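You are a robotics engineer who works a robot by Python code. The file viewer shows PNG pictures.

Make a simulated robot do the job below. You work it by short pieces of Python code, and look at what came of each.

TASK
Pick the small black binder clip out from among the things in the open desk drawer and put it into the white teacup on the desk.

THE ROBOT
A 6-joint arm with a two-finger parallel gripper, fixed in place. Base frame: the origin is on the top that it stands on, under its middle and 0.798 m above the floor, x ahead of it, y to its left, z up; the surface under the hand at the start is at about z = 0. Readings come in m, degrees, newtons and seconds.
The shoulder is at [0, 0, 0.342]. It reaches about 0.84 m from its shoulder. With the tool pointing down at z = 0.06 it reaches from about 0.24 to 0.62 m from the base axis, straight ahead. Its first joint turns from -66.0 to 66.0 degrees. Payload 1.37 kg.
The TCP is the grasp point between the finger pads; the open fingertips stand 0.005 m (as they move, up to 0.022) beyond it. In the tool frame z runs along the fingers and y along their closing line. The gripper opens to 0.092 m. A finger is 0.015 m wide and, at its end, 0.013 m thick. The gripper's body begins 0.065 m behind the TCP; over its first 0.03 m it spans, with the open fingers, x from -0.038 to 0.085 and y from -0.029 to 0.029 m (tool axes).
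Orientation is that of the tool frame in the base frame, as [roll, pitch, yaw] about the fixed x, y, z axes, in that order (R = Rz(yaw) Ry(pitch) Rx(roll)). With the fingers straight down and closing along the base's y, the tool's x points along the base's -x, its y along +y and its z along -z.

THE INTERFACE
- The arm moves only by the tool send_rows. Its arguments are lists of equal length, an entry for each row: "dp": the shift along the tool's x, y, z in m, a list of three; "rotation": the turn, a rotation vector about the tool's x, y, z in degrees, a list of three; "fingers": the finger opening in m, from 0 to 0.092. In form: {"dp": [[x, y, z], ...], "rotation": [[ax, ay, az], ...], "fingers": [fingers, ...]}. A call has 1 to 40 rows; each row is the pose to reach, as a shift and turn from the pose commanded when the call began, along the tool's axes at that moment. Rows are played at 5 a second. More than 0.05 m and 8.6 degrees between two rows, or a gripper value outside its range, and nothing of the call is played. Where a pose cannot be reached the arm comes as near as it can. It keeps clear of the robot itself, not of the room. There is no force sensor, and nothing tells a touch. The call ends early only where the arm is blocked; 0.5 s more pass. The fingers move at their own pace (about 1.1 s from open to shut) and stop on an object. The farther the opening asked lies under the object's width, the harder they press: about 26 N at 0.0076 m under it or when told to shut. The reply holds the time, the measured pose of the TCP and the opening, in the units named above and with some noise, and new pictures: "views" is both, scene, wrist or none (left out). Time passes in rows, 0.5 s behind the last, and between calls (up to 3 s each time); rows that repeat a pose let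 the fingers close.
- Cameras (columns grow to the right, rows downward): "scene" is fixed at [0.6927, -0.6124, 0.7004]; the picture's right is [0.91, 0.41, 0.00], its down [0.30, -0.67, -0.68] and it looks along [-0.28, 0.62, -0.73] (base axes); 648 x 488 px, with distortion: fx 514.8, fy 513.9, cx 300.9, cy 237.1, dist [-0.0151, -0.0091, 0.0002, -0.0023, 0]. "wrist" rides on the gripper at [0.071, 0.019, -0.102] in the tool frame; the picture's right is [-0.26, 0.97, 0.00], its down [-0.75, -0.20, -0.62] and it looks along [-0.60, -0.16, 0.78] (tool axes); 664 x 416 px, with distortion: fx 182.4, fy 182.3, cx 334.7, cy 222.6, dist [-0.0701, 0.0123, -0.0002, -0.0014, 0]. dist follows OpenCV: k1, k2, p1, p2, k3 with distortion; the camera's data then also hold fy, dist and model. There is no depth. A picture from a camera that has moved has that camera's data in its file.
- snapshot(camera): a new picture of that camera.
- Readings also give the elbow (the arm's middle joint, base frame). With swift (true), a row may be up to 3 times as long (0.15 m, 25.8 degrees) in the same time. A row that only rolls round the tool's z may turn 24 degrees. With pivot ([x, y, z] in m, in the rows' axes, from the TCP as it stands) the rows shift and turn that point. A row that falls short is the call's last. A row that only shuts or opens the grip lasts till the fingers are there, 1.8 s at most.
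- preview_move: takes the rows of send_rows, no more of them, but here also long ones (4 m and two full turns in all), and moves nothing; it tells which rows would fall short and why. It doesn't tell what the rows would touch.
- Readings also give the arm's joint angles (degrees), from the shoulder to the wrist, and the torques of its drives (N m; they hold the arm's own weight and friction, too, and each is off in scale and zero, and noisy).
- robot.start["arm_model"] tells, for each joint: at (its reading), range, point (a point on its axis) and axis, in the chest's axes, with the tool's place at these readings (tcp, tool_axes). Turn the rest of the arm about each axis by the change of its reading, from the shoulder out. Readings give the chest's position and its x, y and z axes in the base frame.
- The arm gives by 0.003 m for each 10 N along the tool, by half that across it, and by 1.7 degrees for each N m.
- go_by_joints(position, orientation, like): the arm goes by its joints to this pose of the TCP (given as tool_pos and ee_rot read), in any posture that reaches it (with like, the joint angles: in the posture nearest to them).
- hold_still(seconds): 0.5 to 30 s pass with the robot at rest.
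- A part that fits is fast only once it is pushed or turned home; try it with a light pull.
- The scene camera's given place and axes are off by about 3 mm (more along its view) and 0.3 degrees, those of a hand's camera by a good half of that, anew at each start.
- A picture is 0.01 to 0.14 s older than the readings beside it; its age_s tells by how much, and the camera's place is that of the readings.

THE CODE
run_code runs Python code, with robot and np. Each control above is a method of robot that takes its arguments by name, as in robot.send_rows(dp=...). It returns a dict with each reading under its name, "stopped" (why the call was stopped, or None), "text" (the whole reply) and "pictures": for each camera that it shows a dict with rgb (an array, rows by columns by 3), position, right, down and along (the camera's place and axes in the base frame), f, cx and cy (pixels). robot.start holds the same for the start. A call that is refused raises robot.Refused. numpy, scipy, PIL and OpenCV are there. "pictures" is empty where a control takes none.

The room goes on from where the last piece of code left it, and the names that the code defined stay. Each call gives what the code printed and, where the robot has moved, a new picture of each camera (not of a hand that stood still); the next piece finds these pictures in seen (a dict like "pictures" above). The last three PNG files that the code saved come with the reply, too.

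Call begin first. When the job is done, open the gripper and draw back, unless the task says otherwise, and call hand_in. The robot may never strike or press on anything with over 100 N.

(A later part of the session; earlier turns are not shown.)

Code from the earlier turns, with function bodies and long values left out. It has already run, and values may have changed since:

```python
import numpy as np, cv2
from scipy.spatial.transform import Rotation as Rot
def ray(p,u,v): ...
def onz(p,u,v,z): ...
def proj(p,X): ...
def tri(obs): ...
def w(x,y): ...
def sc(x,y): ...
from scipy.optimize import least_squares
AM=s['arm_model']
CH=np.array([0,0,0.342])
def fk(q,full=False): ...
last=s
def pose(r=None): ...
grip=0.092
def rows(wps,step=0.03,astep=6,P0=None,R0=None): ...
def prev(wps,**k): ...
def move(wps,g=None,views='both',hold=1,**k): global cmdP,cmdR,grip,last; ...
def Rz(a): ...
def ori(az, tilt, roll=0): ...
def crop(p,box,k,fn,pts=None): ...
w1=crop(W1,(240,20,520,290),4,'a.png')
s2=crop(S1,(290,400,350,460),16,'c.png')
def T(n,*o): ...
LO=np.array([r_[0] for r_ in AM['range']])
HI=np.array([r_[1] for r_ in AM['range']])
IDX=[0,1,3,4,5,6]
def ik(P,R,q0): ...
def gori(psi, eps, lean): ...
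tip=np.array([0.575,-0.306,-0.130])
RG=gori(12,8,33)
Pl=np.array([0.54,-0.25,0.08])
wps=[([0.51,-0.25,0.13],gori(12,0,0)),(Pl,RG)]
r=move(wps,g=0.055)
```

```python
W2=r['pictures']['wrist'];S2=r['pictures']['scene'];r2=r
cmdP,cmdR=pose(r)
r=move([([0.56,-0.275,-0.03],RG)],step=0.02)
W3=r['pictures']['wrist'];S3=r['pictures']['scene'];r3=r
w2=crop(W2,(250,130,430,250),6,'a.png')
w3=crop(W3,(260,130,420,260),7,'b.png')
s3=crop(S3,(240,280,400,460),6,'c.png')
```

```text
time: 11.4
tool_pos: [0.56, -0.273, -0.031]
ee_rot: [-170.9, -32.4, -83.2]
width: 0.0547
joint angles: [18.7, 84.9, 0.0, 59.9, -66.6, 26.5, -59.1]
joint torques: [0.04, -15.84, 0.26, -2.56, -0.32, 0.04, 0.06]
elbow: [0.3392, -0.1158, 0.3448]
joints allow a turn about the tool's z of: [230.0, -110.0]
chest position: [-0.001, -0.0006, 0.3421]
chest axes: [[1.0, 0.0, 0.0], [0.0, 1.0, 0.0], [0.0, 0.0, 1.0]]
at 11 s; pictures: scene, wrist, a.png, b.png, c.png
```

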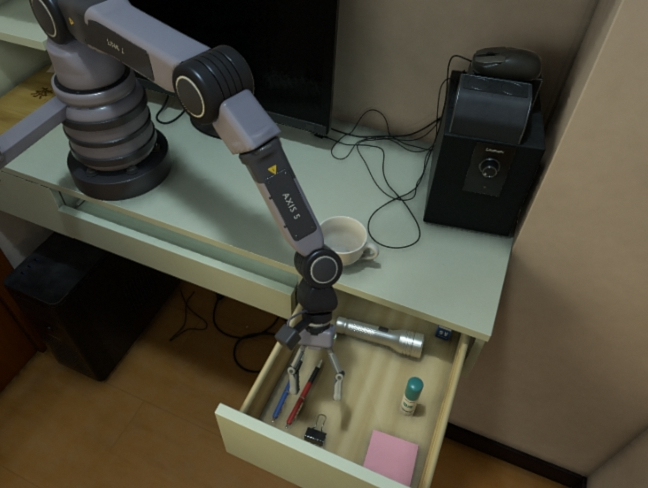

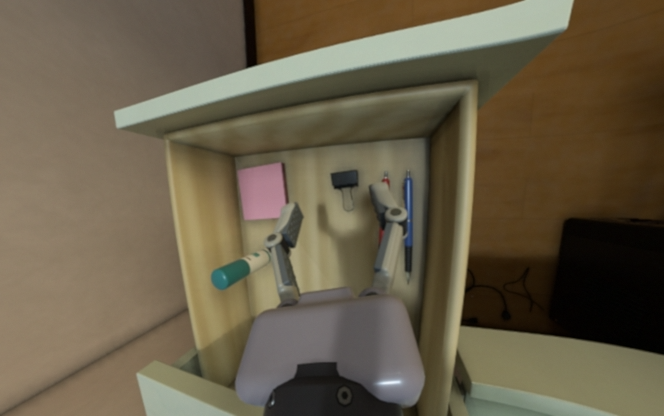

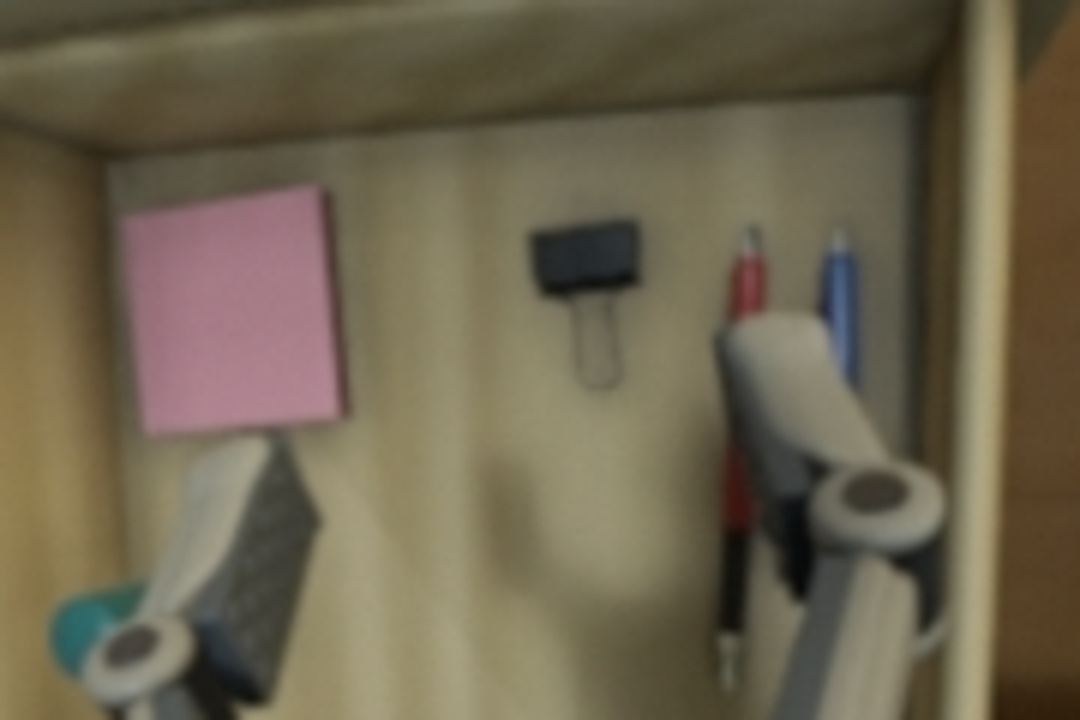

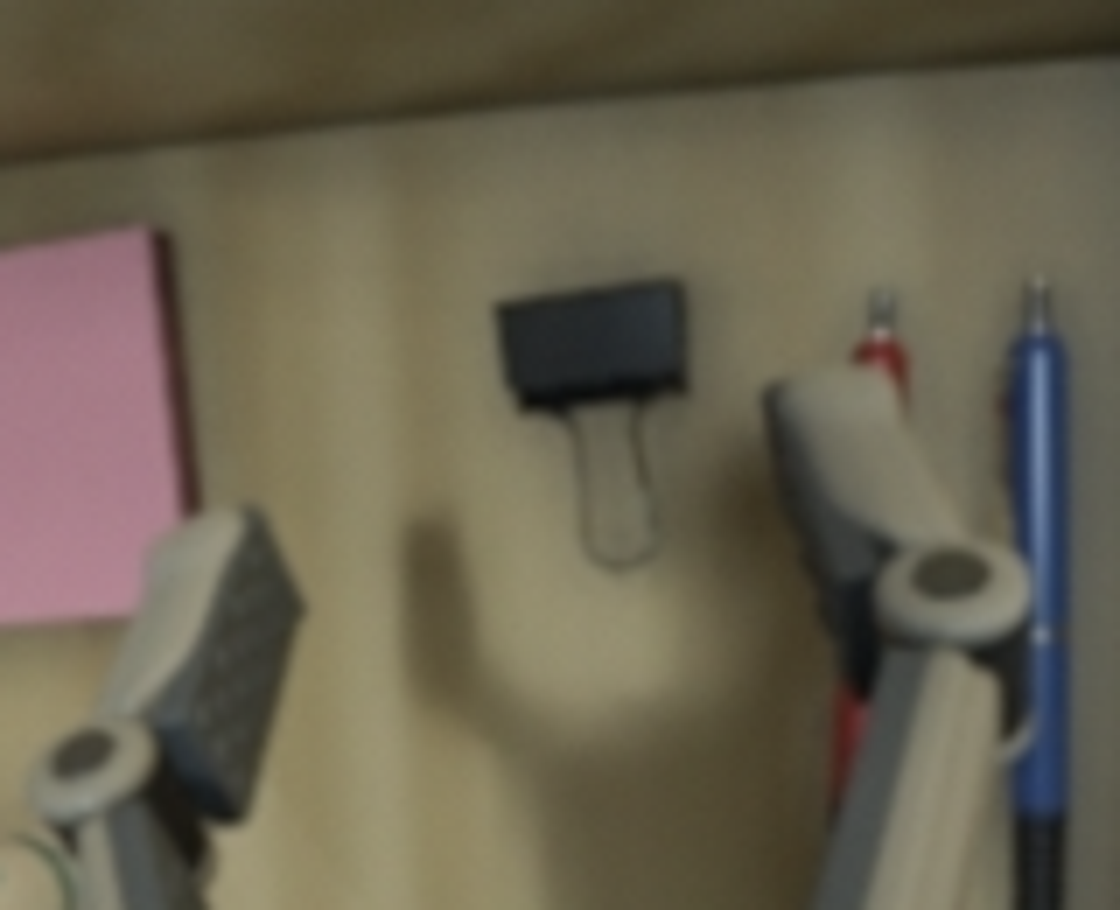

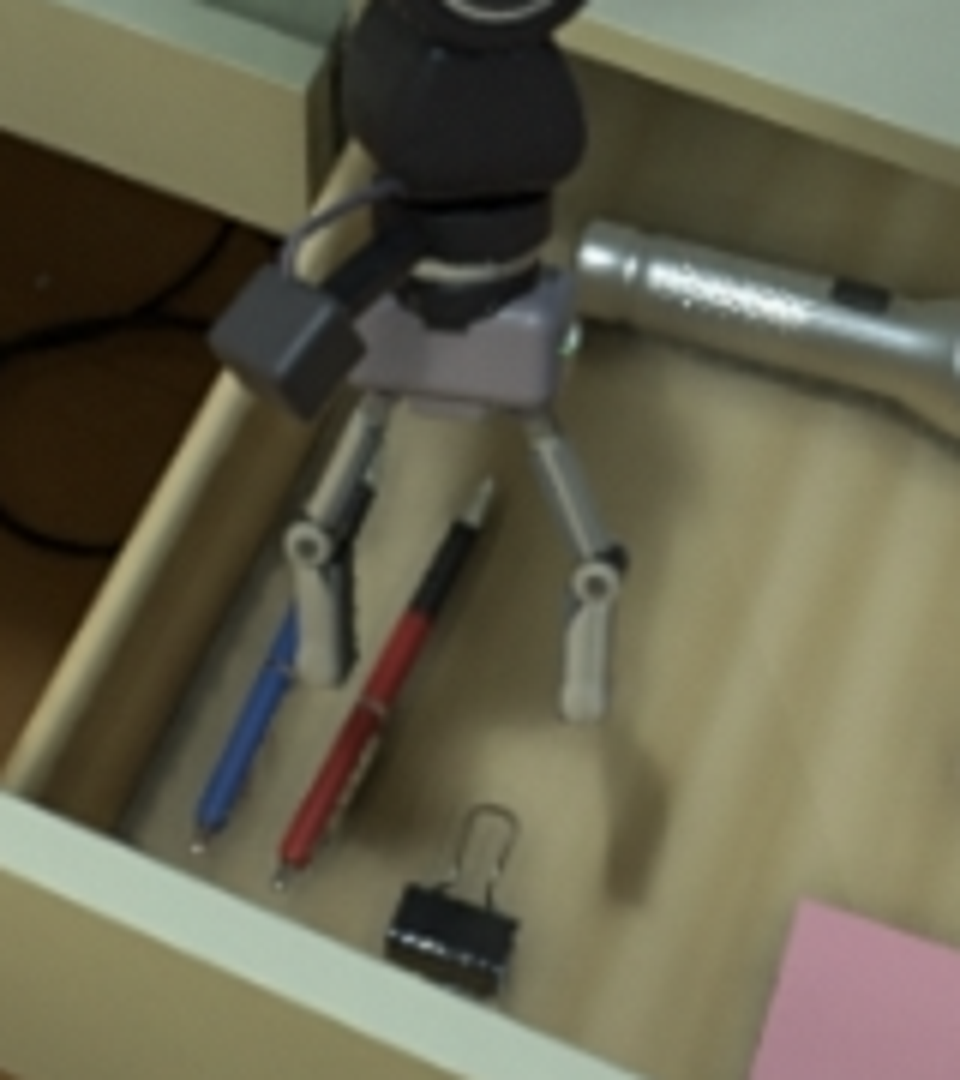

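```python
mL=T('clip mouth L(-x)',w1(401,606),w2(641,285),w3(689,391))
mR=T('clip mouth R',w1(438,649),w2(540,297),w3(518,411))
sL=T('clip spine top L',w1(374,631),w2(638,220),w3(682,279))
sR=T('clip spine top R',w1(417,673),w2(529,233),w3(497,304))
hT=T('handle tip',w1(458,582),w2(601,388),w3(622,569))
T('floor corner R',w1(524,848),w2(107,160),(W3,234.5,155.5))
T('pad frontleft',w1(470,764),w2(320,185),w3(150,226))
T('red ring',w1(423,510),sc(415,873))
T('blue ring',w1(385,463),w3(1041,635))
T('blue end',w1(302,546),w3(1039,275),w2(840,225))
T('red end',w1(338,581),w3(884,288),w2(753,226))
print('with scene')
T('mL',s2(290,440),w3(689,391));T('mR',s2(585,540),w3(518,411));T('sL',s2(232,568),w3(682,279));T('sR',s2(545,668),w3(497,304));T('h',s2(520,232),w3(622,569))
P,R=pose(r3)
def toolplane(o,y,P,R):
    a,d=ray(*o);a=R.T@(a-P);d=R.T@d;return a+d*(y-a[1])/d[1]
print('finger -y tip corners',toolplane(w3(255,507),-0.0274,P,R),toolplane(w3(305,606),-0.0274,P,R),toolplane(w3(240,820),-0.0274,P,R),toolplane(w3(150,720),-0.0274,P,R))
X=T('tip scene+wrist',w3(250,507),s3(565,715));print(R.T@(X-P))
X=T('pivot',w3(82,752),s3(595,583));print(R.T@(X-P))
X=T('pivot',w3(950,574),s3(308,545));print(R.T@(X-P))
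```

```text
clip mouth L(-x) [ 0.5592 -0.2968 -0.1345] [0.0002 0.0011 0.0009]
clip mouth R [ 0.5867 -0.2939 -0.1218] [0.001  0.0014 0.0009]
clip spine top L [ 0.5596 -0.3158 -0.132 ] [0.0004 0.001  0.0009]
clip spine top R [ 0.591  -0.3126 -0.1249] [0.0004 0.0013 0.0012]
handle tip [ 0.5717 -0.2662 -0.1384] [0.0016 0.0017 0.0014]
floor corner R [ 0.7594 -0.3543 -0.154 ] [0.0002 0.0002 0.0003]
pad frontleft [ 0.6696 -0.3355 -0.1448] [0.0006 0.0011 0.0012]
red ring [ 0.5307 -0.253  -0.1293] [0.0039 0.0039]
blue ring [ 0.4998 -0.2546 -0.1308] [0.0003 0.0003]
blue end [ 0.5016 -0.3124 -0.1332] [0.0001 0.0005 0.0005]
red end [ 0.5263 -0.312  -0.1326] [0.0007 0.0007 0.001 ]
with scene
mL [ 0.5595 -0.2949 -0.1302] [0.0019 0.0019]
mR [ 0.5907 -0.2921 -0.1318] [0.0024 0.0024]
sL [ 0.56   -0.3124 -0.1229] [0.0026 0.0026]
sR [ 0.5923 -0.3095 -0.1234] [0.0033 0.0033]
h [ 0.5722 -0.2638 -0.1333] [0.0019 0.0019]
finger -y tip corners [ 0.0081 -0.0274  0.012 ] [-0.0061 -0.0274  0.0128] [-0.0032 -0.0274 -0.0232] [ 0.0131 -0.0274 -0.0273]
tip scene+wrist [ 0.5929 -0.2778 -0.0333] [0.0031 0.0031]
[ 0.0061 -0.0307  0.0116]
pivot [ 0.5921 -0.2582 -0.0002] [0.003 0.003]
[ 0.0073 -0.0382 -0.0261]
pivot [ 0.5223 -0.2754 -0.0001] [0.0014 0.0014]
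[ 0.0148  0.0329 -0.0328]
at 11 s; pictures: none, as the robot has not moved
```

```python
for nm,o,z in(('sL',w3(682,279),-0.124),('sR',w3(497,304),-0.124),('mL',w3(689,391),-0.135),('mR',w3(518,411),-0.135),('h',w3(622,569),-0.136)):
    print(nm,onz(*o,z))
tip=np.array([0.5755,-0.310,-0.131])
import io,contextlib
for psi,eps in[(14,5),(16,4),(16,5),(18,3),(18,4),(20,2),(20,3),(22,2)]:
  for lean in(30,35,40):
    R=gori(psi,eps,lean);P=tip-0.019*R[:,2]
    wr=P-0.194*R[:,2]
    q,e=ik(P,R,[20,100,0,30,-60,45,-80])
    dp,ro=rows([(P,R)]);t=robot.preview_move(dp=dp,rotation=ro,fingers=[grip]*len(dp))['text']
    print(psi,eps,lean,'d',round(np.linalg.norm(wr-CH),4),np.round(q,0),round(e,1),t[:70])
```

```text
sL [ 0.558  -0.3138 -0.124 ]
sR [ 0.5898 -0.3116 -0.124 ]
mL [ 0.5587 -0.2962 -0.135 ]
mR [ 0.5898 -0.2938 -0.135 ]
h [ 0.5713 -0.265  -0.136 ]
14 5 30 d 0.6429 [  22.  111.    0.   12.  -35.   40. -100.] 0.0 every row is in reach
14 5 35 d 0.6401 [ 20. 108.   0.  22. -49.  35. -85.] 0.0 every row is in reach
14 5 40 d 0.6391 [ 19. 109.   0.  24. -60.  36. -74.] 0.0 every row is in reach
16 4 30 d 0.6427 [  22.  110.    0.   14.  -35.   39. -102.] 0.0 every row is in reach
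16 4 35 d 0.6394 [ 20. 108.   0.  23. -49.  34. -87.] 0.0 every row is in reach
16 4 40 d 0.6378 [ 19. 108.   0.  26. -61.  34. -75.] 0.0 every row is in reach
16 5 30 d 0.6405 [ 22. 108.   0.  21. -38.  35. -98.] 0.0 every row is in reach
16 5 35 d 0.6373 [ 20. 106.   0.  26. -52.  32. -84.] 0.0 every row is in reach
16 5 40 d 0.6358 [ 19. 107.   0.  28. -64.  33. -71.] 0.0 every row is in reach
18 3 30 d 0.6424 [  22.  110.    0.   15.  -35.   38. -104.] 0.0 every row is in reach
18 3 35 d 0.6386 [ 20. 107.   0.  24. -50.  33. -88.] 0.0 every row is in reach
18 3 40 d 0.6365 [ 19. 107.   0.  27. -63.  33. -75.] 0.0 every row is in reach
18 4 30 d 0.6403 [  22.  107.    0.   21.  -38.   34. -100.] 0.0 every row is in reach
18 4 35 d 0.6366 [ 21. 106.   0.  27. -52.  31. -85.] 0.0 every row is in reach
18 4 40 d 0.6346 [ 19. 106.   0.  30. -65.  32. -72.] 0.0 every row is in reach
20 2 30 d 0.6422 [  22.  109.    0.   16.  -36.   37. -106.] 0.0 every row is in reach
20 2 35 d 0.6379 [ 20. 107.   0.  25. -51.  33. -90.] 0.0 every row is in reach
20 2 40 d 0.6352 [ 19. 106.   0.  29. -64.  32. -76.] 0.0 every row is in reach
20 3 30 d 0.6401 [  22.  107.    0.   22.  -38.   34. -102.] 0.0 every row is in reach
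20 3 35 d 0.6359 [ 21. 106.   0.  28. -53.  31. -87.] 0.0 every row is in reach
20 3 40 d 0.6334 [ 19. 106.   0.  31. -66.  31. -73.] 0.0 every row is in reach
22 2 30 d 0.6399 [  22.  107.    0.   22.  -38.   34. -105.] 0.0 every row is in reach
22 2 35 d 0.6352 [ 21. 105.   0.  29. -53.  30. -89.] 0.0 every row is in reach
22 2 40 d 0.6322 [ 20. 105.   0.  32. -68.  30. -74.] 0.0 every row is in reach
at 11 s; pictures: scene, wrist
```

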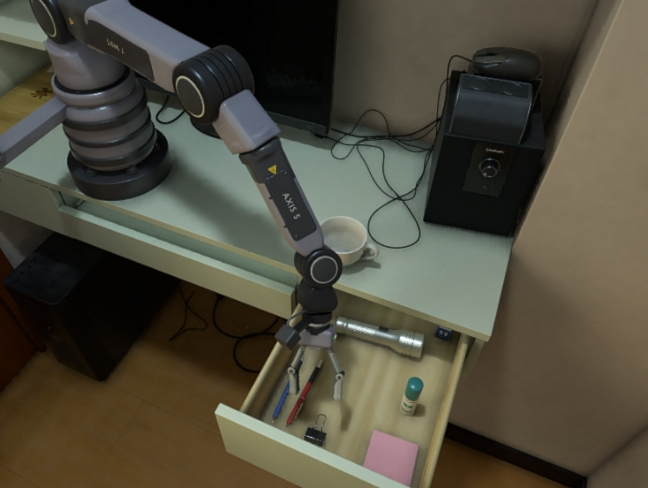

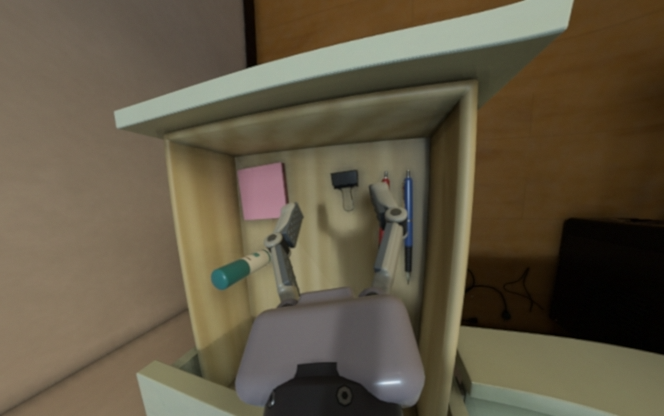

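```python
RG=gori(16,4,35);tip=np.array([0.5755,-0.312,-0.131]);PG=tip-0.019*RG[:,2];print(RG,PG)
r=move([(PG-0.035*RG[:,2],RG)],g=0.048,step=0.012,hold=2)
W4=r['pictures']['wrist'];S4=r['pictures']['scene'];r4=r
def pads(P,R,w_,ext):
    return [P+R@np.array([x,y*w_/2,z]) for y in(-1,1) for x in(-.0075,.0075) for z in(ext,ext-0.035)]
P,R=pose(r)
w4=crop(W4,(270,140,410,260),8,'a.png',pads(P,R,r['width'],0.017))
s4=crop(S4,(260,350,380,460),9,'b.png',pads(P,R,r['width'],0.017))
```

```text
[[ 0.1873 -0.9589  0.213 ]
 [-0.7984 -0.275  -0.5356]
 [ 0.5722 -0.0698 -0.8172]] [ 0.5715 -0.3018 -0.1155]
time: 12.9
tool_pos: [0.5644, -0.2808, -0.0896]
ee_rot: [-175.2, -34.7, -77.2]
width: 0.0479
joint angles: [18.7, 96.6, 0.0, 44.3, -62.1, 29.8, -70.1]
joint torques: [-0.13, -15.71, 0.22, -2.53, -0.34, 0.0, 0.07]
elbow: [0.3371, -0.1134, 0.2706]
joints allow a turn about the tool's z of: [240.0, -100.0]
chest position: [-0.001, -0.0006, 0.3421]
chest axes: [[1.0, 0.0, 0.0], [0.0, 1.0, 0.0], [0.0, 0.0, 1.0]]
at 13 s; pictures: scene, wrist, a.png, b.png
```

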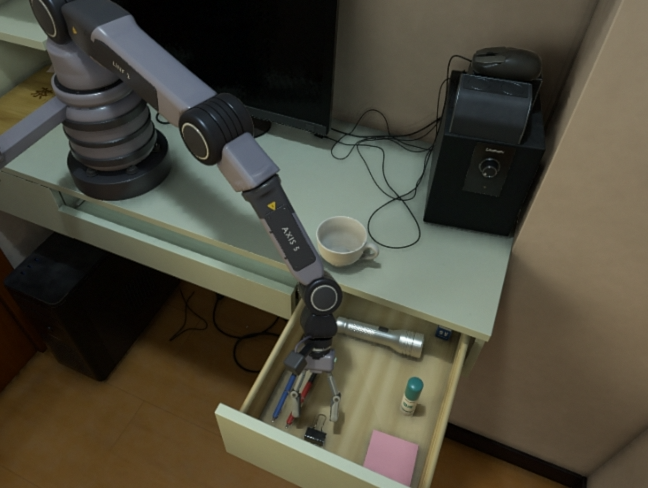

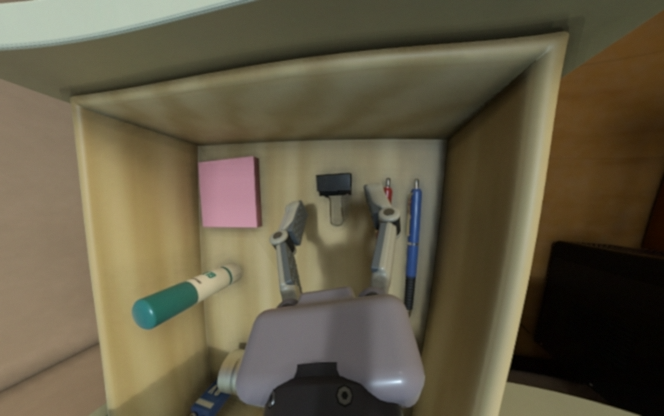

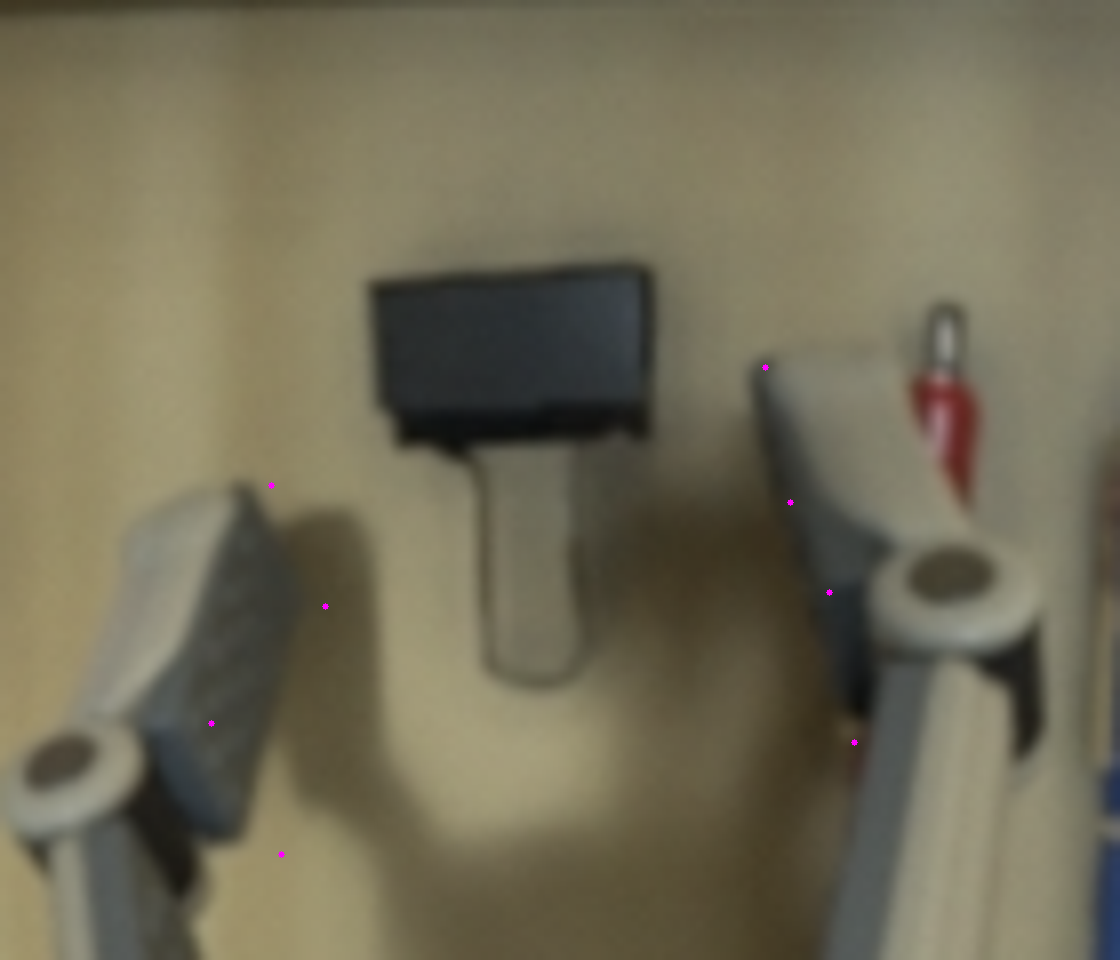

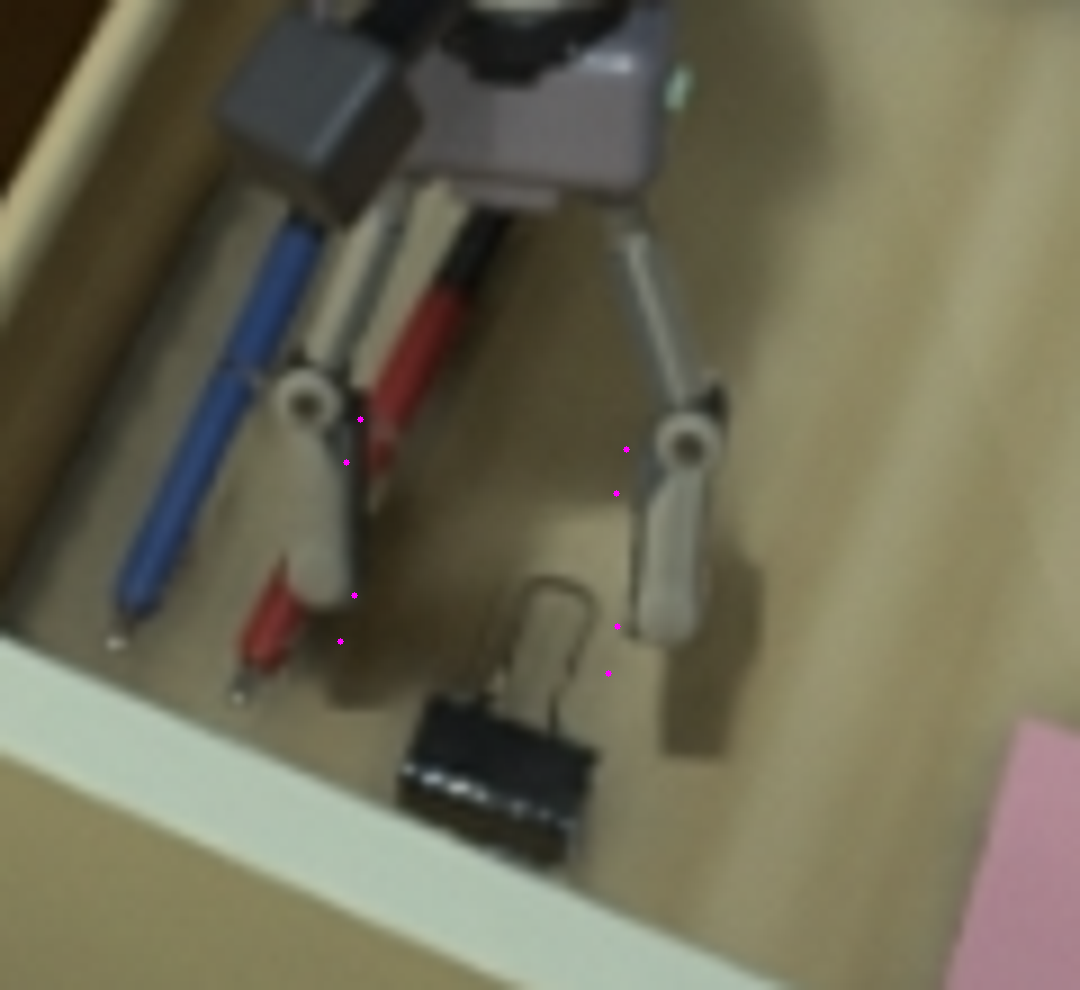

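```python
mL=T('mouth L',w1(401,606),w3(689,391),w4(651,438))
mR=T('mouth R',w1(438,649),w3(518,411),w4(396,448))
sL=T('spine L',w1(374,631),w3(682,279),w4(654,264))
sR=T('spine R',w1(417,673),w3(497,304),w4(368,282))
hT=T('handle',w1(458,582),w3(622,569),w4(540,686))
T('red end',w1(338,581),w3(884,288),w4(946,303))
T('red ring',w1(423,510),s4(385,440))
print('scene')
T('mL',s2(290,440),w4(651,438));T('mR',s2(585,540),w4(396,448));T('sL',s2(232,568),w4(654,264));T('sR',s2(545,668),w4(368,282));T('h',s2(520,232),w4(540,686))
for nm,o,z in(('sL',w4(654,264),-0.124),('sR',w4(368,282),-0.124),('mL',w4(651,438),-0.135),('mR',w4(396,448),-0.135),('h',w4(540,686),-0.136)):
    X=onz(*o,z);print(nm,X,R.T@(X-P))
# scene-camera offset from the finger pivots
for a,b in((w4(60,762),s4(688,445)),(w4(950,575),s4(306,402))):
    X=T('pivot',a,b);print(R.T@(X-P))
print(fk(r['joint angles'])[0],P)
big=crop(W4,(60,20,600,416),2,'a.png')
```

```text
mouth L [ 0.5599 -0.2969 -0.1365] [0.0003 0.0011 0.0012]
mouth R [ 0.586  -0.2938 -0.1204] [0.0007 0.0008 0.0011]
spine L [ 0.5603 -0.3163 -0.1341] [0.0006 0.0013 0.0013]
spine R [ 0.59   -0.3119 -0.1217] [0.0006 0.001  0.0015]
handle [ 0.5721 -0.2661 -0.1399] [0.0016 0.0014 0.0015]
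red end [ 0.5273 -0.3129 -0.1372] [0.0004 0.0017 0.0015]
red ring [ 0.5301 -0.2537 -0.1304] [0.0029 0.0029]
scene
mL [ 0.5607 -0.296  -0.126 ] [0.0012 0.0012]
mR [ 0.5913 -0.2931 -0.1289] [0.0021 0.0021]
sL [ 0.5611 -0.3134 -0.1188] [0.002 0.002]
sR [ 0.5931 -0.3104 -0.1199] [0.0028 0.0028]
h [ 0.5728 -0.2663 -0.1284] [0.0023 0.0023]
sL [ 0.5601 -0.3152 -0.124 ] [0.0072 0.0157 0.0457]
sR [ 0.5923 -0.3128 -0.124 ] [ 0.0112 -0.0159  0.0511]
mL [ 0.5608 -0.2971 -0.135 ] [-0.0134  0.0109  0.0452]
mR [ 0.5917 -0.2948 -0.135 ] [-0.0097 -0.0193  0.0503]
h [ 0.5727 -0.2671 -0.136 ] [-0.0359 -0.0085  0.0324]
pivot [ 0.5937 -0.2658 -0.0584] [0.0033 0.0033]
[ 0.0111 -0.0343 -0.0275]
pivot [ 0.5324 -0.286  -0.0501] [0.0002 0.0002]
[ 0.0209  0.0294 -0.0362]
[ 0.5646 -0.281  -0.0879] [ 0.5644 -0.2808 -0.0896]
at 13 s; pictures: a.png
```

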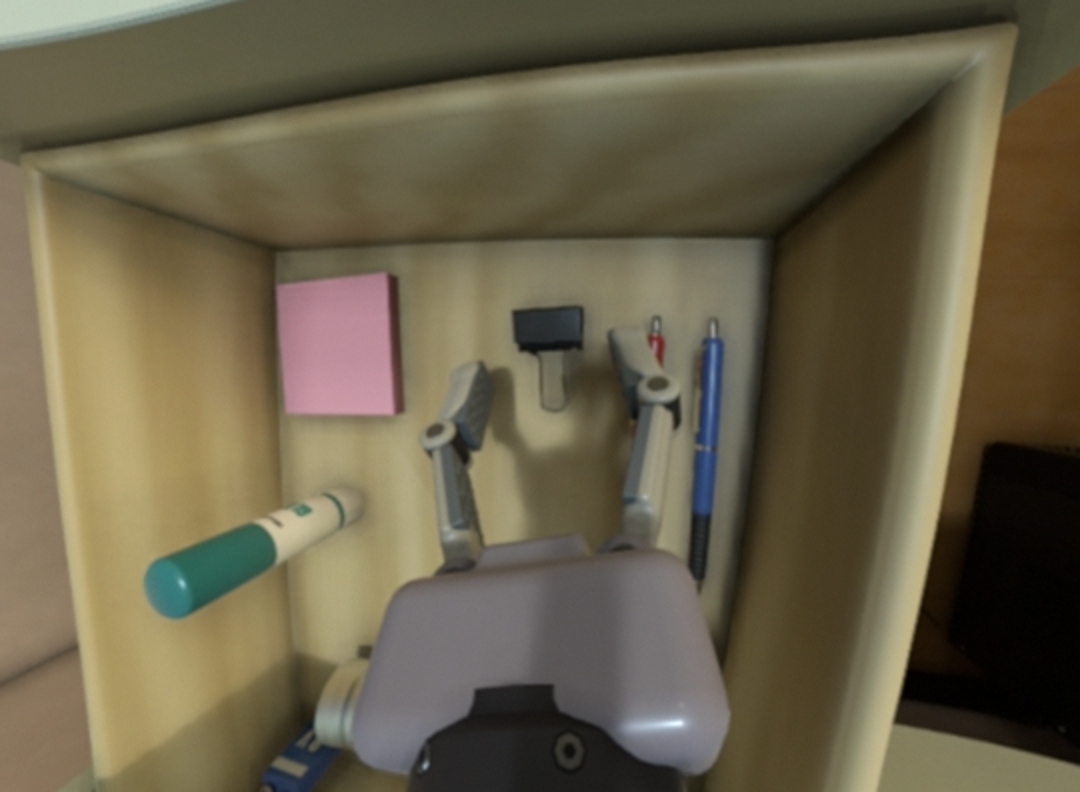

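```python
FZ=-0.1385
ax=np.array([np.cos(np.radians(4.3)),np.sin(np.radians(4.3)),0]);ay=np.array([-ax[1],ax[0],0])
sp=np.array([0.5762,-0.314,FZ])
prof=[(0,0.0145),(0.018,0.003),(0.018,0),(-0.003,0)]
def ends(sg): return np.array([sp+sg*0.016*ax+a*ay+[0,0,b] for a,b in prof])
padp=np.array([[-7.5,-16],[7.5,-16],[7.5,18.5],[-7.5,18.5]],np.float32)
res=[]
for psi in range(8,31,2):
  for eps in range(-2,13,1):
    for lean in range(18,40,2):
      R=gori(psi,eps,lean)
      cs=[R@np.array([x,y,0.0185]) for x in(-.0075,.0075) for y in(-.026,.026)]
      z=FZ+0.001-min(c[2] for c in cs)
      for dy in np.arange(-0.010,0.008,0.002):
        P=np.array([0,0,z]);c=sp+ay*dy
        t=P+0.0185*R[:,2];P[:2]=c[:2]-t[:2]
        e=R.T@(sp+ay*0.005+[0,0,0.008]-P);P=P+e[1]*np.array([R[0,1],R[1,1],0])
        d=np.linalg.norm(P-0.194*R[:,2]-CH)
        if d>0.6405: continue
        ar=[]
        for sg in(-1,1):
          q=((ends(sg)-P)@R)[:,[0,2]]*1000
          ar.append(cv2.intersectConvexConvex(q.astype(np.float32),padp)[0])
        res.append((min(ar),psi,eps,lean,round(dy,3),round(d,4),np.round(ar),P))
res.sort(key=lambda a:-a[0])
for x in res[:8]:print(x)
for ps in (12,14,16,18,20,24):
    print([x for x in res if x[1]==ps][0])
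```

```text
(64.96649169921875, 24, 0, 38, np.float64(0.0), np.float64(0.6381), array([65., 65.]), array([ 0.5731, -0.3029, -0.1183]))
(64.61180877685547, 24, 0, 36, np.float64(0.0), np.float64(0.6397), array([65., 67.]), array([ 0.5733, -0.3034, -0.1181]))
(63.30984878540039, 22, 1, 36, np.float64(0.0), np.float64(0.6403), array([67., 63.]), array([ 0.5733, -0.3034, -0.1177]))
(60.962806701660156, 24, 1, 34, np.float64(0.0), np.float64(0.6395), array([62., 61.]), array([ 0.5733, -0.304 , -0.1175]))
(60.89910888671875, 22, 1, 38, np.float64(0.0), np.float64(0.6389), array([67., 61.]), array([ 0.5731, -0.303 , -0.1179]))
(60.62223815917969, 26, 0, 36, np.float64(0.0), np.float64(0.6371), array([61., 62.]), array([ 0.5731, -0.3034, -0.1181]))
(59.7636833190918, 26, 0, 34, np.float64(0.0), np.float64(0.6391), array([60., 65.]), array([ 0.5733, -0.3039, -0.118 ]))
(59.618839263916016, 26, 0, 38, np.float64(0.0), np.float64(0.6354), array([62., 60.]), array([ 0.5729, -0.303 , -0.1183]))
(28.332534790039062, 12, 8, 36, np.float64(-0.004), np.float64(0.6403), array([49., 28.]), array([ 0.5732, -0.3076, -0.1147]))
(33.850852966308594, 14, 7, 36, np.float64(-0.004), np.float64(0.6399), array([47., 34.]), array([ 0.5735, -0.3075, -0.1151]))
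(42.505035400390625, 16, 5, 38, np.float64(-0.002), np.float64(0.6399), array([60., 43.]), array([ 0.5734, -0.305 , -0.1161]))
(49.839393615722656, 18, 4, 36, np.float64(-0.002), np.float64(0.6403), array([57., 50.]), array([ 0.5736, -0.3054, -0.1164]))
(55.8005485534668, 20, 2, 38, np.float64(0.0), np.float64(0.6396), array([69., 56.]), array([ 0.5731, -0.303 , -0.1174]))
(64.96649169921875, 24, 0, 38, np.float64(0.0), np.float64(0.6381), array([65., 65.]), array([ 0.5731, -0.3029, -0.1183]))
at 13 s; pictures: none, as the robot has not moved
```

```python
RG=gori(18,4,36);PG=np.array([0.5736,-0.3050,-0.1164])
cmdP,cmdR=pose(r);cmdP=cmdP+[0,0,0.0008]
r=move([(PG-0.028*RG[:,2],RG),(PG-0.009*RG[:,2],RG)],step=0.006,hold=2)
print('target',PG-0.009*RG[:,2],Rot.from_matrix(RG).as_euler('xyz',degrees=True),fk(r['joint angles'])[0])
W5=r['pictures']['wrist'];S5=r['pictures']['scene'];r5=r
P,R=pose(r)
w5=crop(W5,(270,150,410,270),8,'a.png',np.r_[ends(-1),ends(1)])
s5=crop(S5,(260,360,380,470),9,'b.png')
```

```text
time: 14.6
tool_pos: [0.5723, -0.3004, -0.1062]
ee_rot: [-175.0, -36.1, -75.1]
width: 0.0479
joint angles: [20.4, 103.7, 0.0, 31.6, -57.3, 30.5, -79.9]
joint torques: [-0.19, -15.66, 0.21, -3.27, -0.37, -0.07, 0.07]
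elbow: [0.3203, -0.1204, 0.2287]
joints allow a turn about the tool's z of: [250.0, -90.0]
chest position: [-0.001, -0.0006, 0.3421]
chest axes: [[1.0, 0.0, 0.0], [0.0, 1.0, 0.0], [0.0, 0.0, 1.0]]
target [ 0.5715 -0.3001 -0.1091] [-175.06    -35.8987  -74.9013] [ 0.5714 -0.3008 -0.1075]
at 15 s; pictures: scene, wrist, a.png, b.png
```

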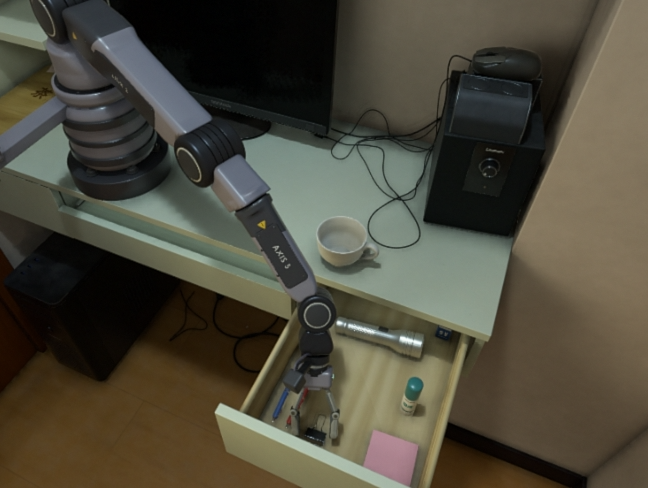

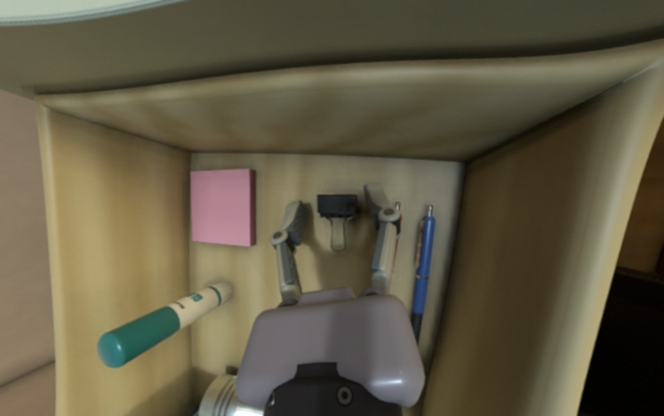

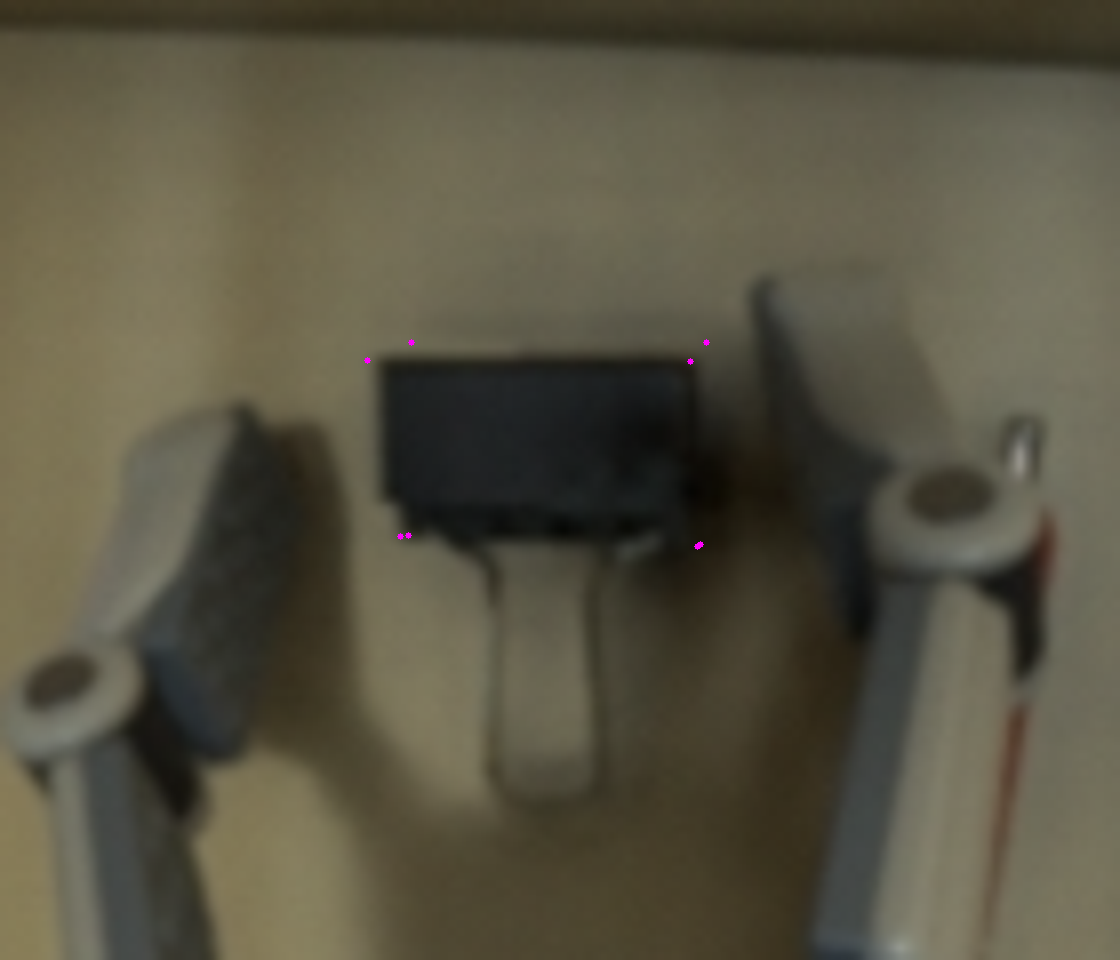

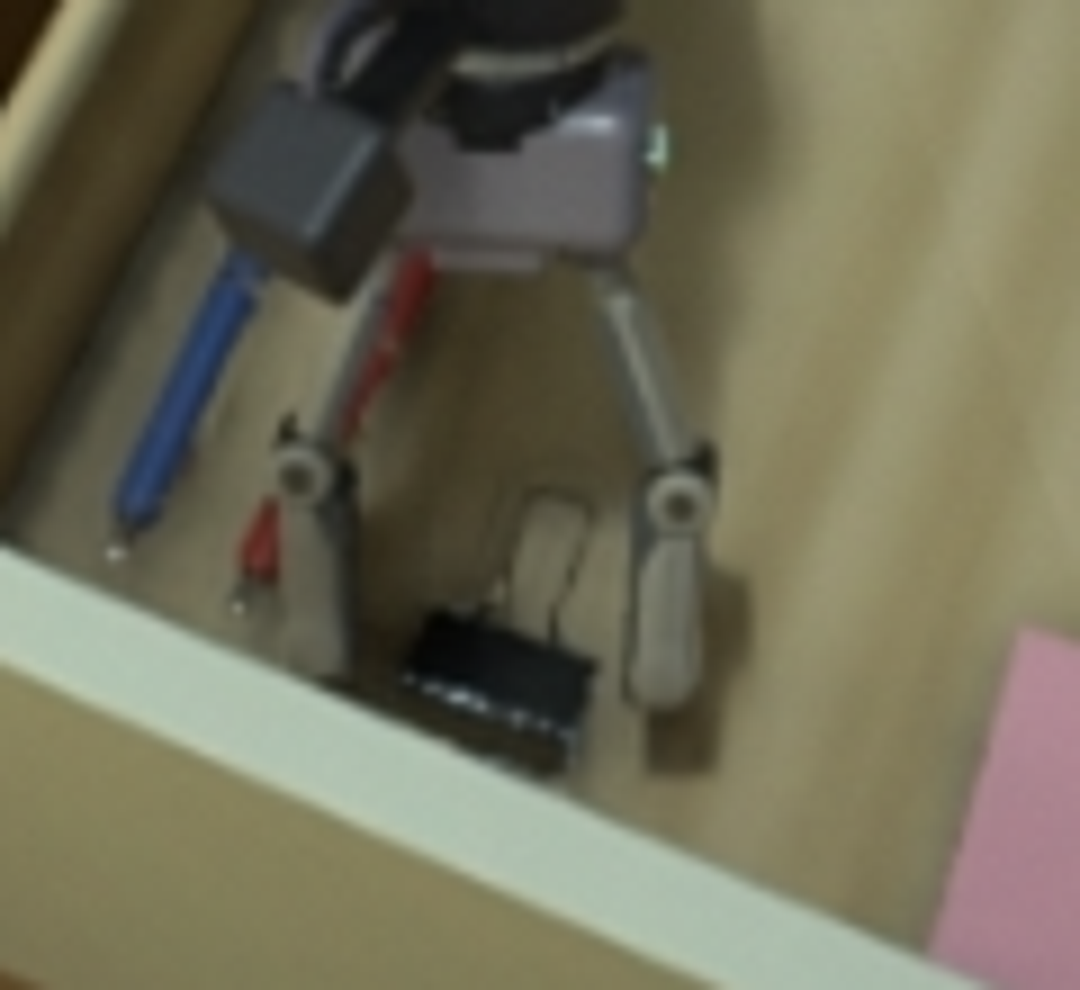

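```python
def quiet(*a,**k):
    with contextlib.redirect_stdout(io.StringIO()): return move(*a,**k)
def rep(r): print(np.array(r['tool_pos']),'fk',fk(r['joint angles'])[0],'w',r['width'],'tq',r['joint torques'],r['stopped'])
for nm,o,z in(('sL',w5(695,360),-0.124),('sR',w5(380,360),-0.124)): print(nm,onz(*o,z))
base=r['joint torques'][1]
for z in(-0.1115,-0.1135,-0.1155,-0.117):
    r=quiet([([0.5738,-0.3045,z],RG)],step=0.003,views='none');rep(r)
    if r['joint torques'][1]>base+1.2: print('touch');break
```

```text
sL [ 0.5598 -0.3153 -0.124 ]
sR [ 0.5908 -0.3129 -0.124 ]
[ 0.5736 -0.3052 -0.1091] fk [ 0.5744 -0.3049 -0.1085] w 0.0479 tq [0.02, -14.96, 0.3, -3.35, -0.26, -0.02, -0.01] None
[ 0.5747 -0.3057 -0.1112] fk [ 0.5746 -0.3053 -0.1106] w 0.0479 tq [0.02, -15.06, 0.34, -3.71, -0.29, -0.01, -0.01] None
[ 0.5735 -0.3035 -0.1122] fk [ 0.5748 -0.3042 -0.1124] w 0.0479 tq [-0.22, -14.83, 0.39, -3.33, -0.38, -0.1, 0.04] None
[ 0.5736 -0.306  -0.1137] fk [ 0.5744 -0.3051 -0.1142] w 0.0479 tq [-0.14, -15.63, 0.2, -3.33, -0.37, -0.13, 0.05] None
at 17 s; pictures: scene, wrist
```

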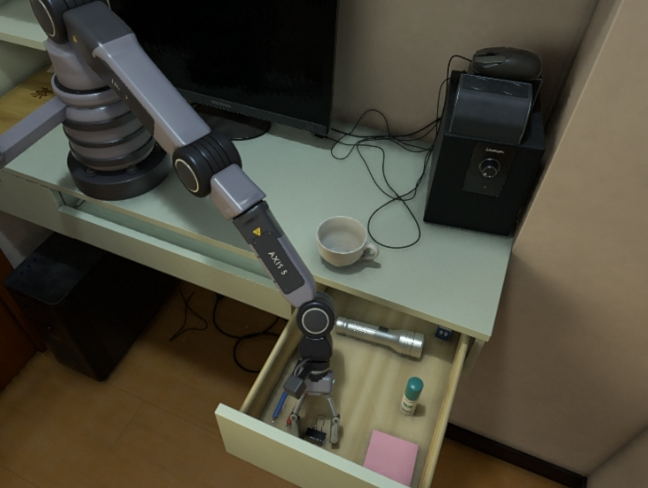

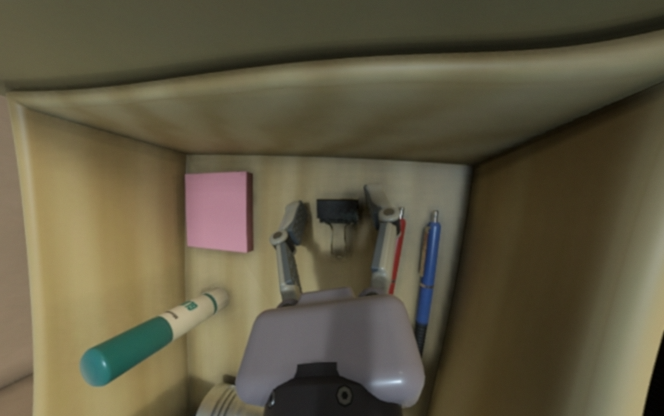

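```python
base=-15.2
for z in(-0.1185,-0.120,-0.1215):
    r=quiet([([0.5735,-0.3045,z],RG)],step=0.003,views='both');rep(r)
    if r['joint torques'][1]>base+1.2: print('touch');break
W6=r['pictures']['wrist'];S6=r['pictures']['scene']
w6=crop(W6,(270,150,410,270),8,'a.png',np.r_[ends(-1),ends(1)])
s6=crop(S6,(260,360,380,470),9,'b.png')
```

```text
[ 0.5746 -0.3044 -0.1159] fk [ 0.5747 -0.304  -0.1154] w 0.0479 tq [0.01, -15.0, 0.26, -3.78, -0.26, 0.0, -0.01] None
[ 0.5742 -0.3045 -0.118 ] fk [ 0.5744 -0.3039 -0.1181] w 0.0479 tq [-0.09, -15.11, 0.27, -3.61, -0.28, 0.0, 0.01] None
[ 0.5733 -0.305  -0.1185] fk [ 0.5739 -0.3038 -0.1195] w 0.0479 tq [-0.1, -15.45, 0.24, -3.48, -0.4, -0.13, 0.06] None
at 19 s; pictures: scene, wrist, a.png, b.png
```

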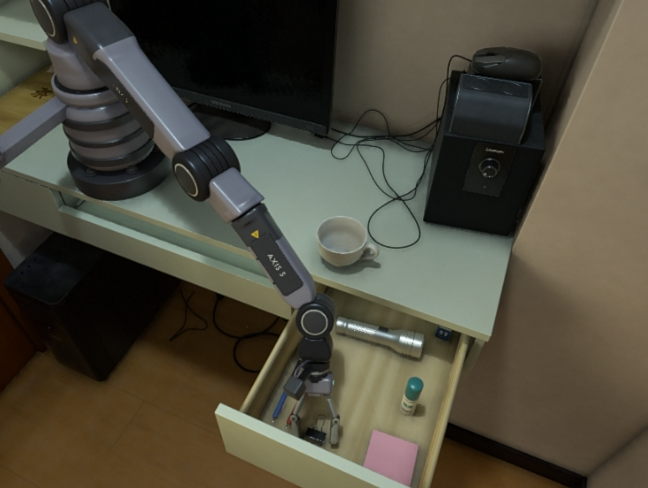

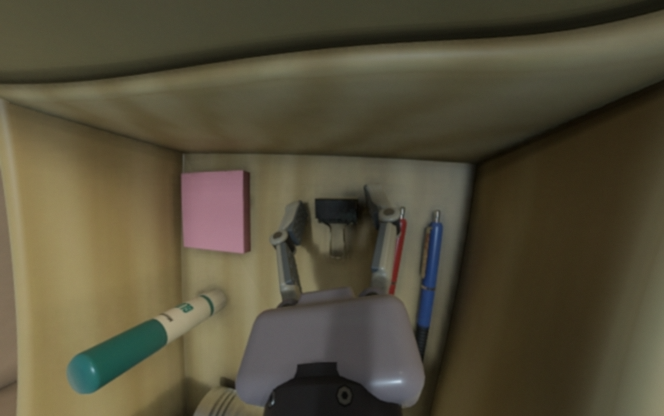

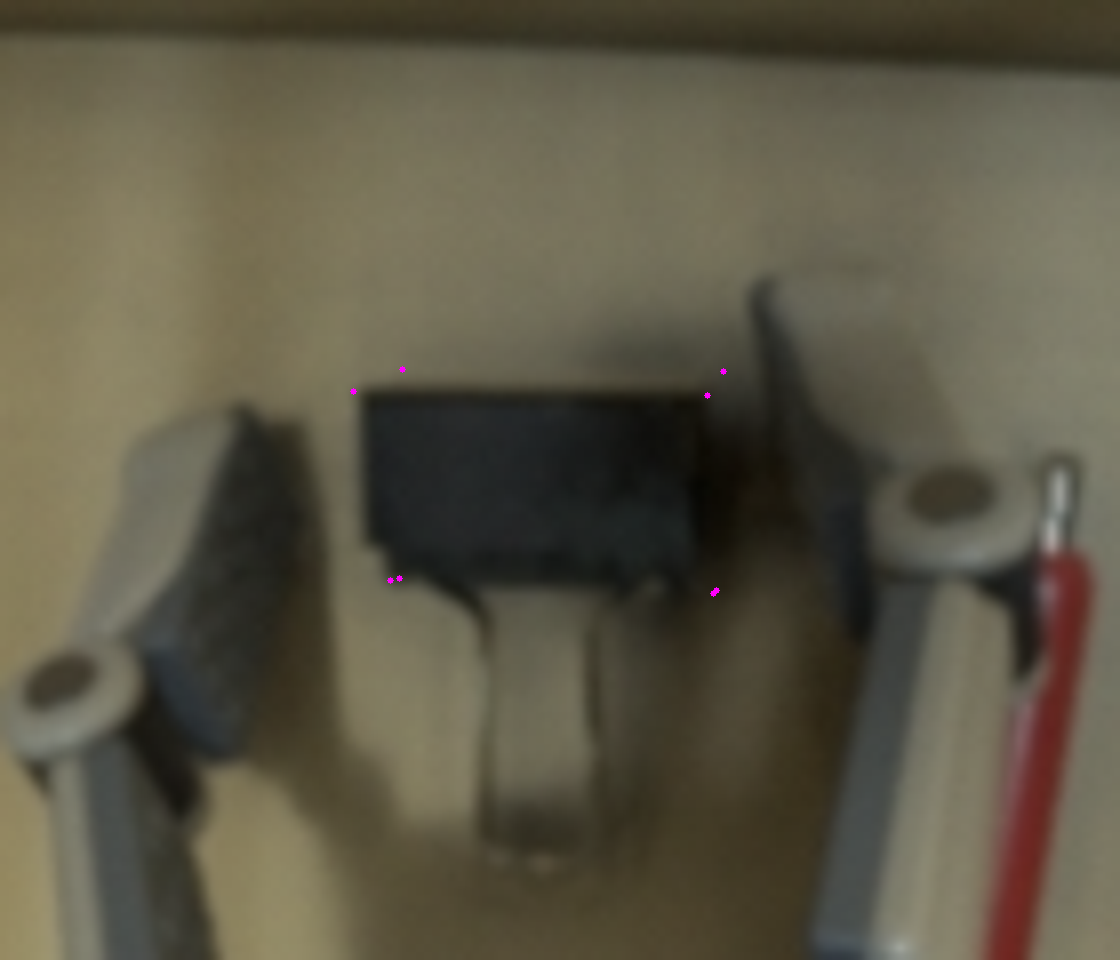

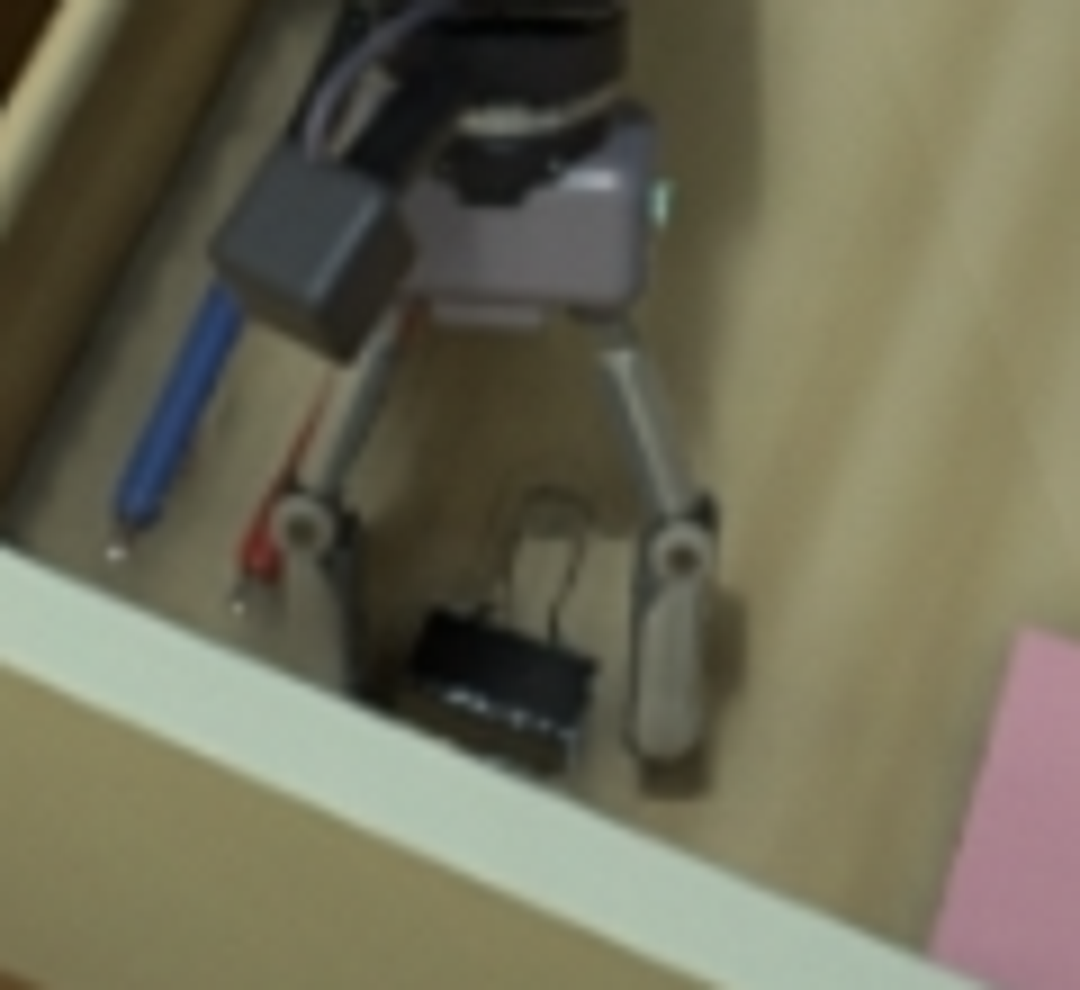

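```python
def fingers(seq,views='both'):
    global grip,last
    r=robot.send_rows(dp=[[0,0,0]]*len(seq),rotation=[[0,0,0]]*len(seq),fingers=list(seq),views=views)
    grip=seq[-1];last=r;rep(r);return r
r=fingers([0.043,0.038,0.034,0.030,0.0255,0.0255,0.0255,0.0255])
W7=r['pictures']['wrist'];S7=r['pictures']['scene']
w7=crop(W7,(270,150,410,270),8,'a.png')
s7=crop(S7,(260,360,380,470),9,'b.png')
```

```text
[ 0.5734 -0.305  -0.1183] fk [ 0.5744 -0.304  -0.1189] w 0.0343 tq [-0.03, -15.01, 0.34, -3.52, -0.29, -0.07, 0.03] None
at 21 s; pictures: scene, wrist, a.png, b.png
```

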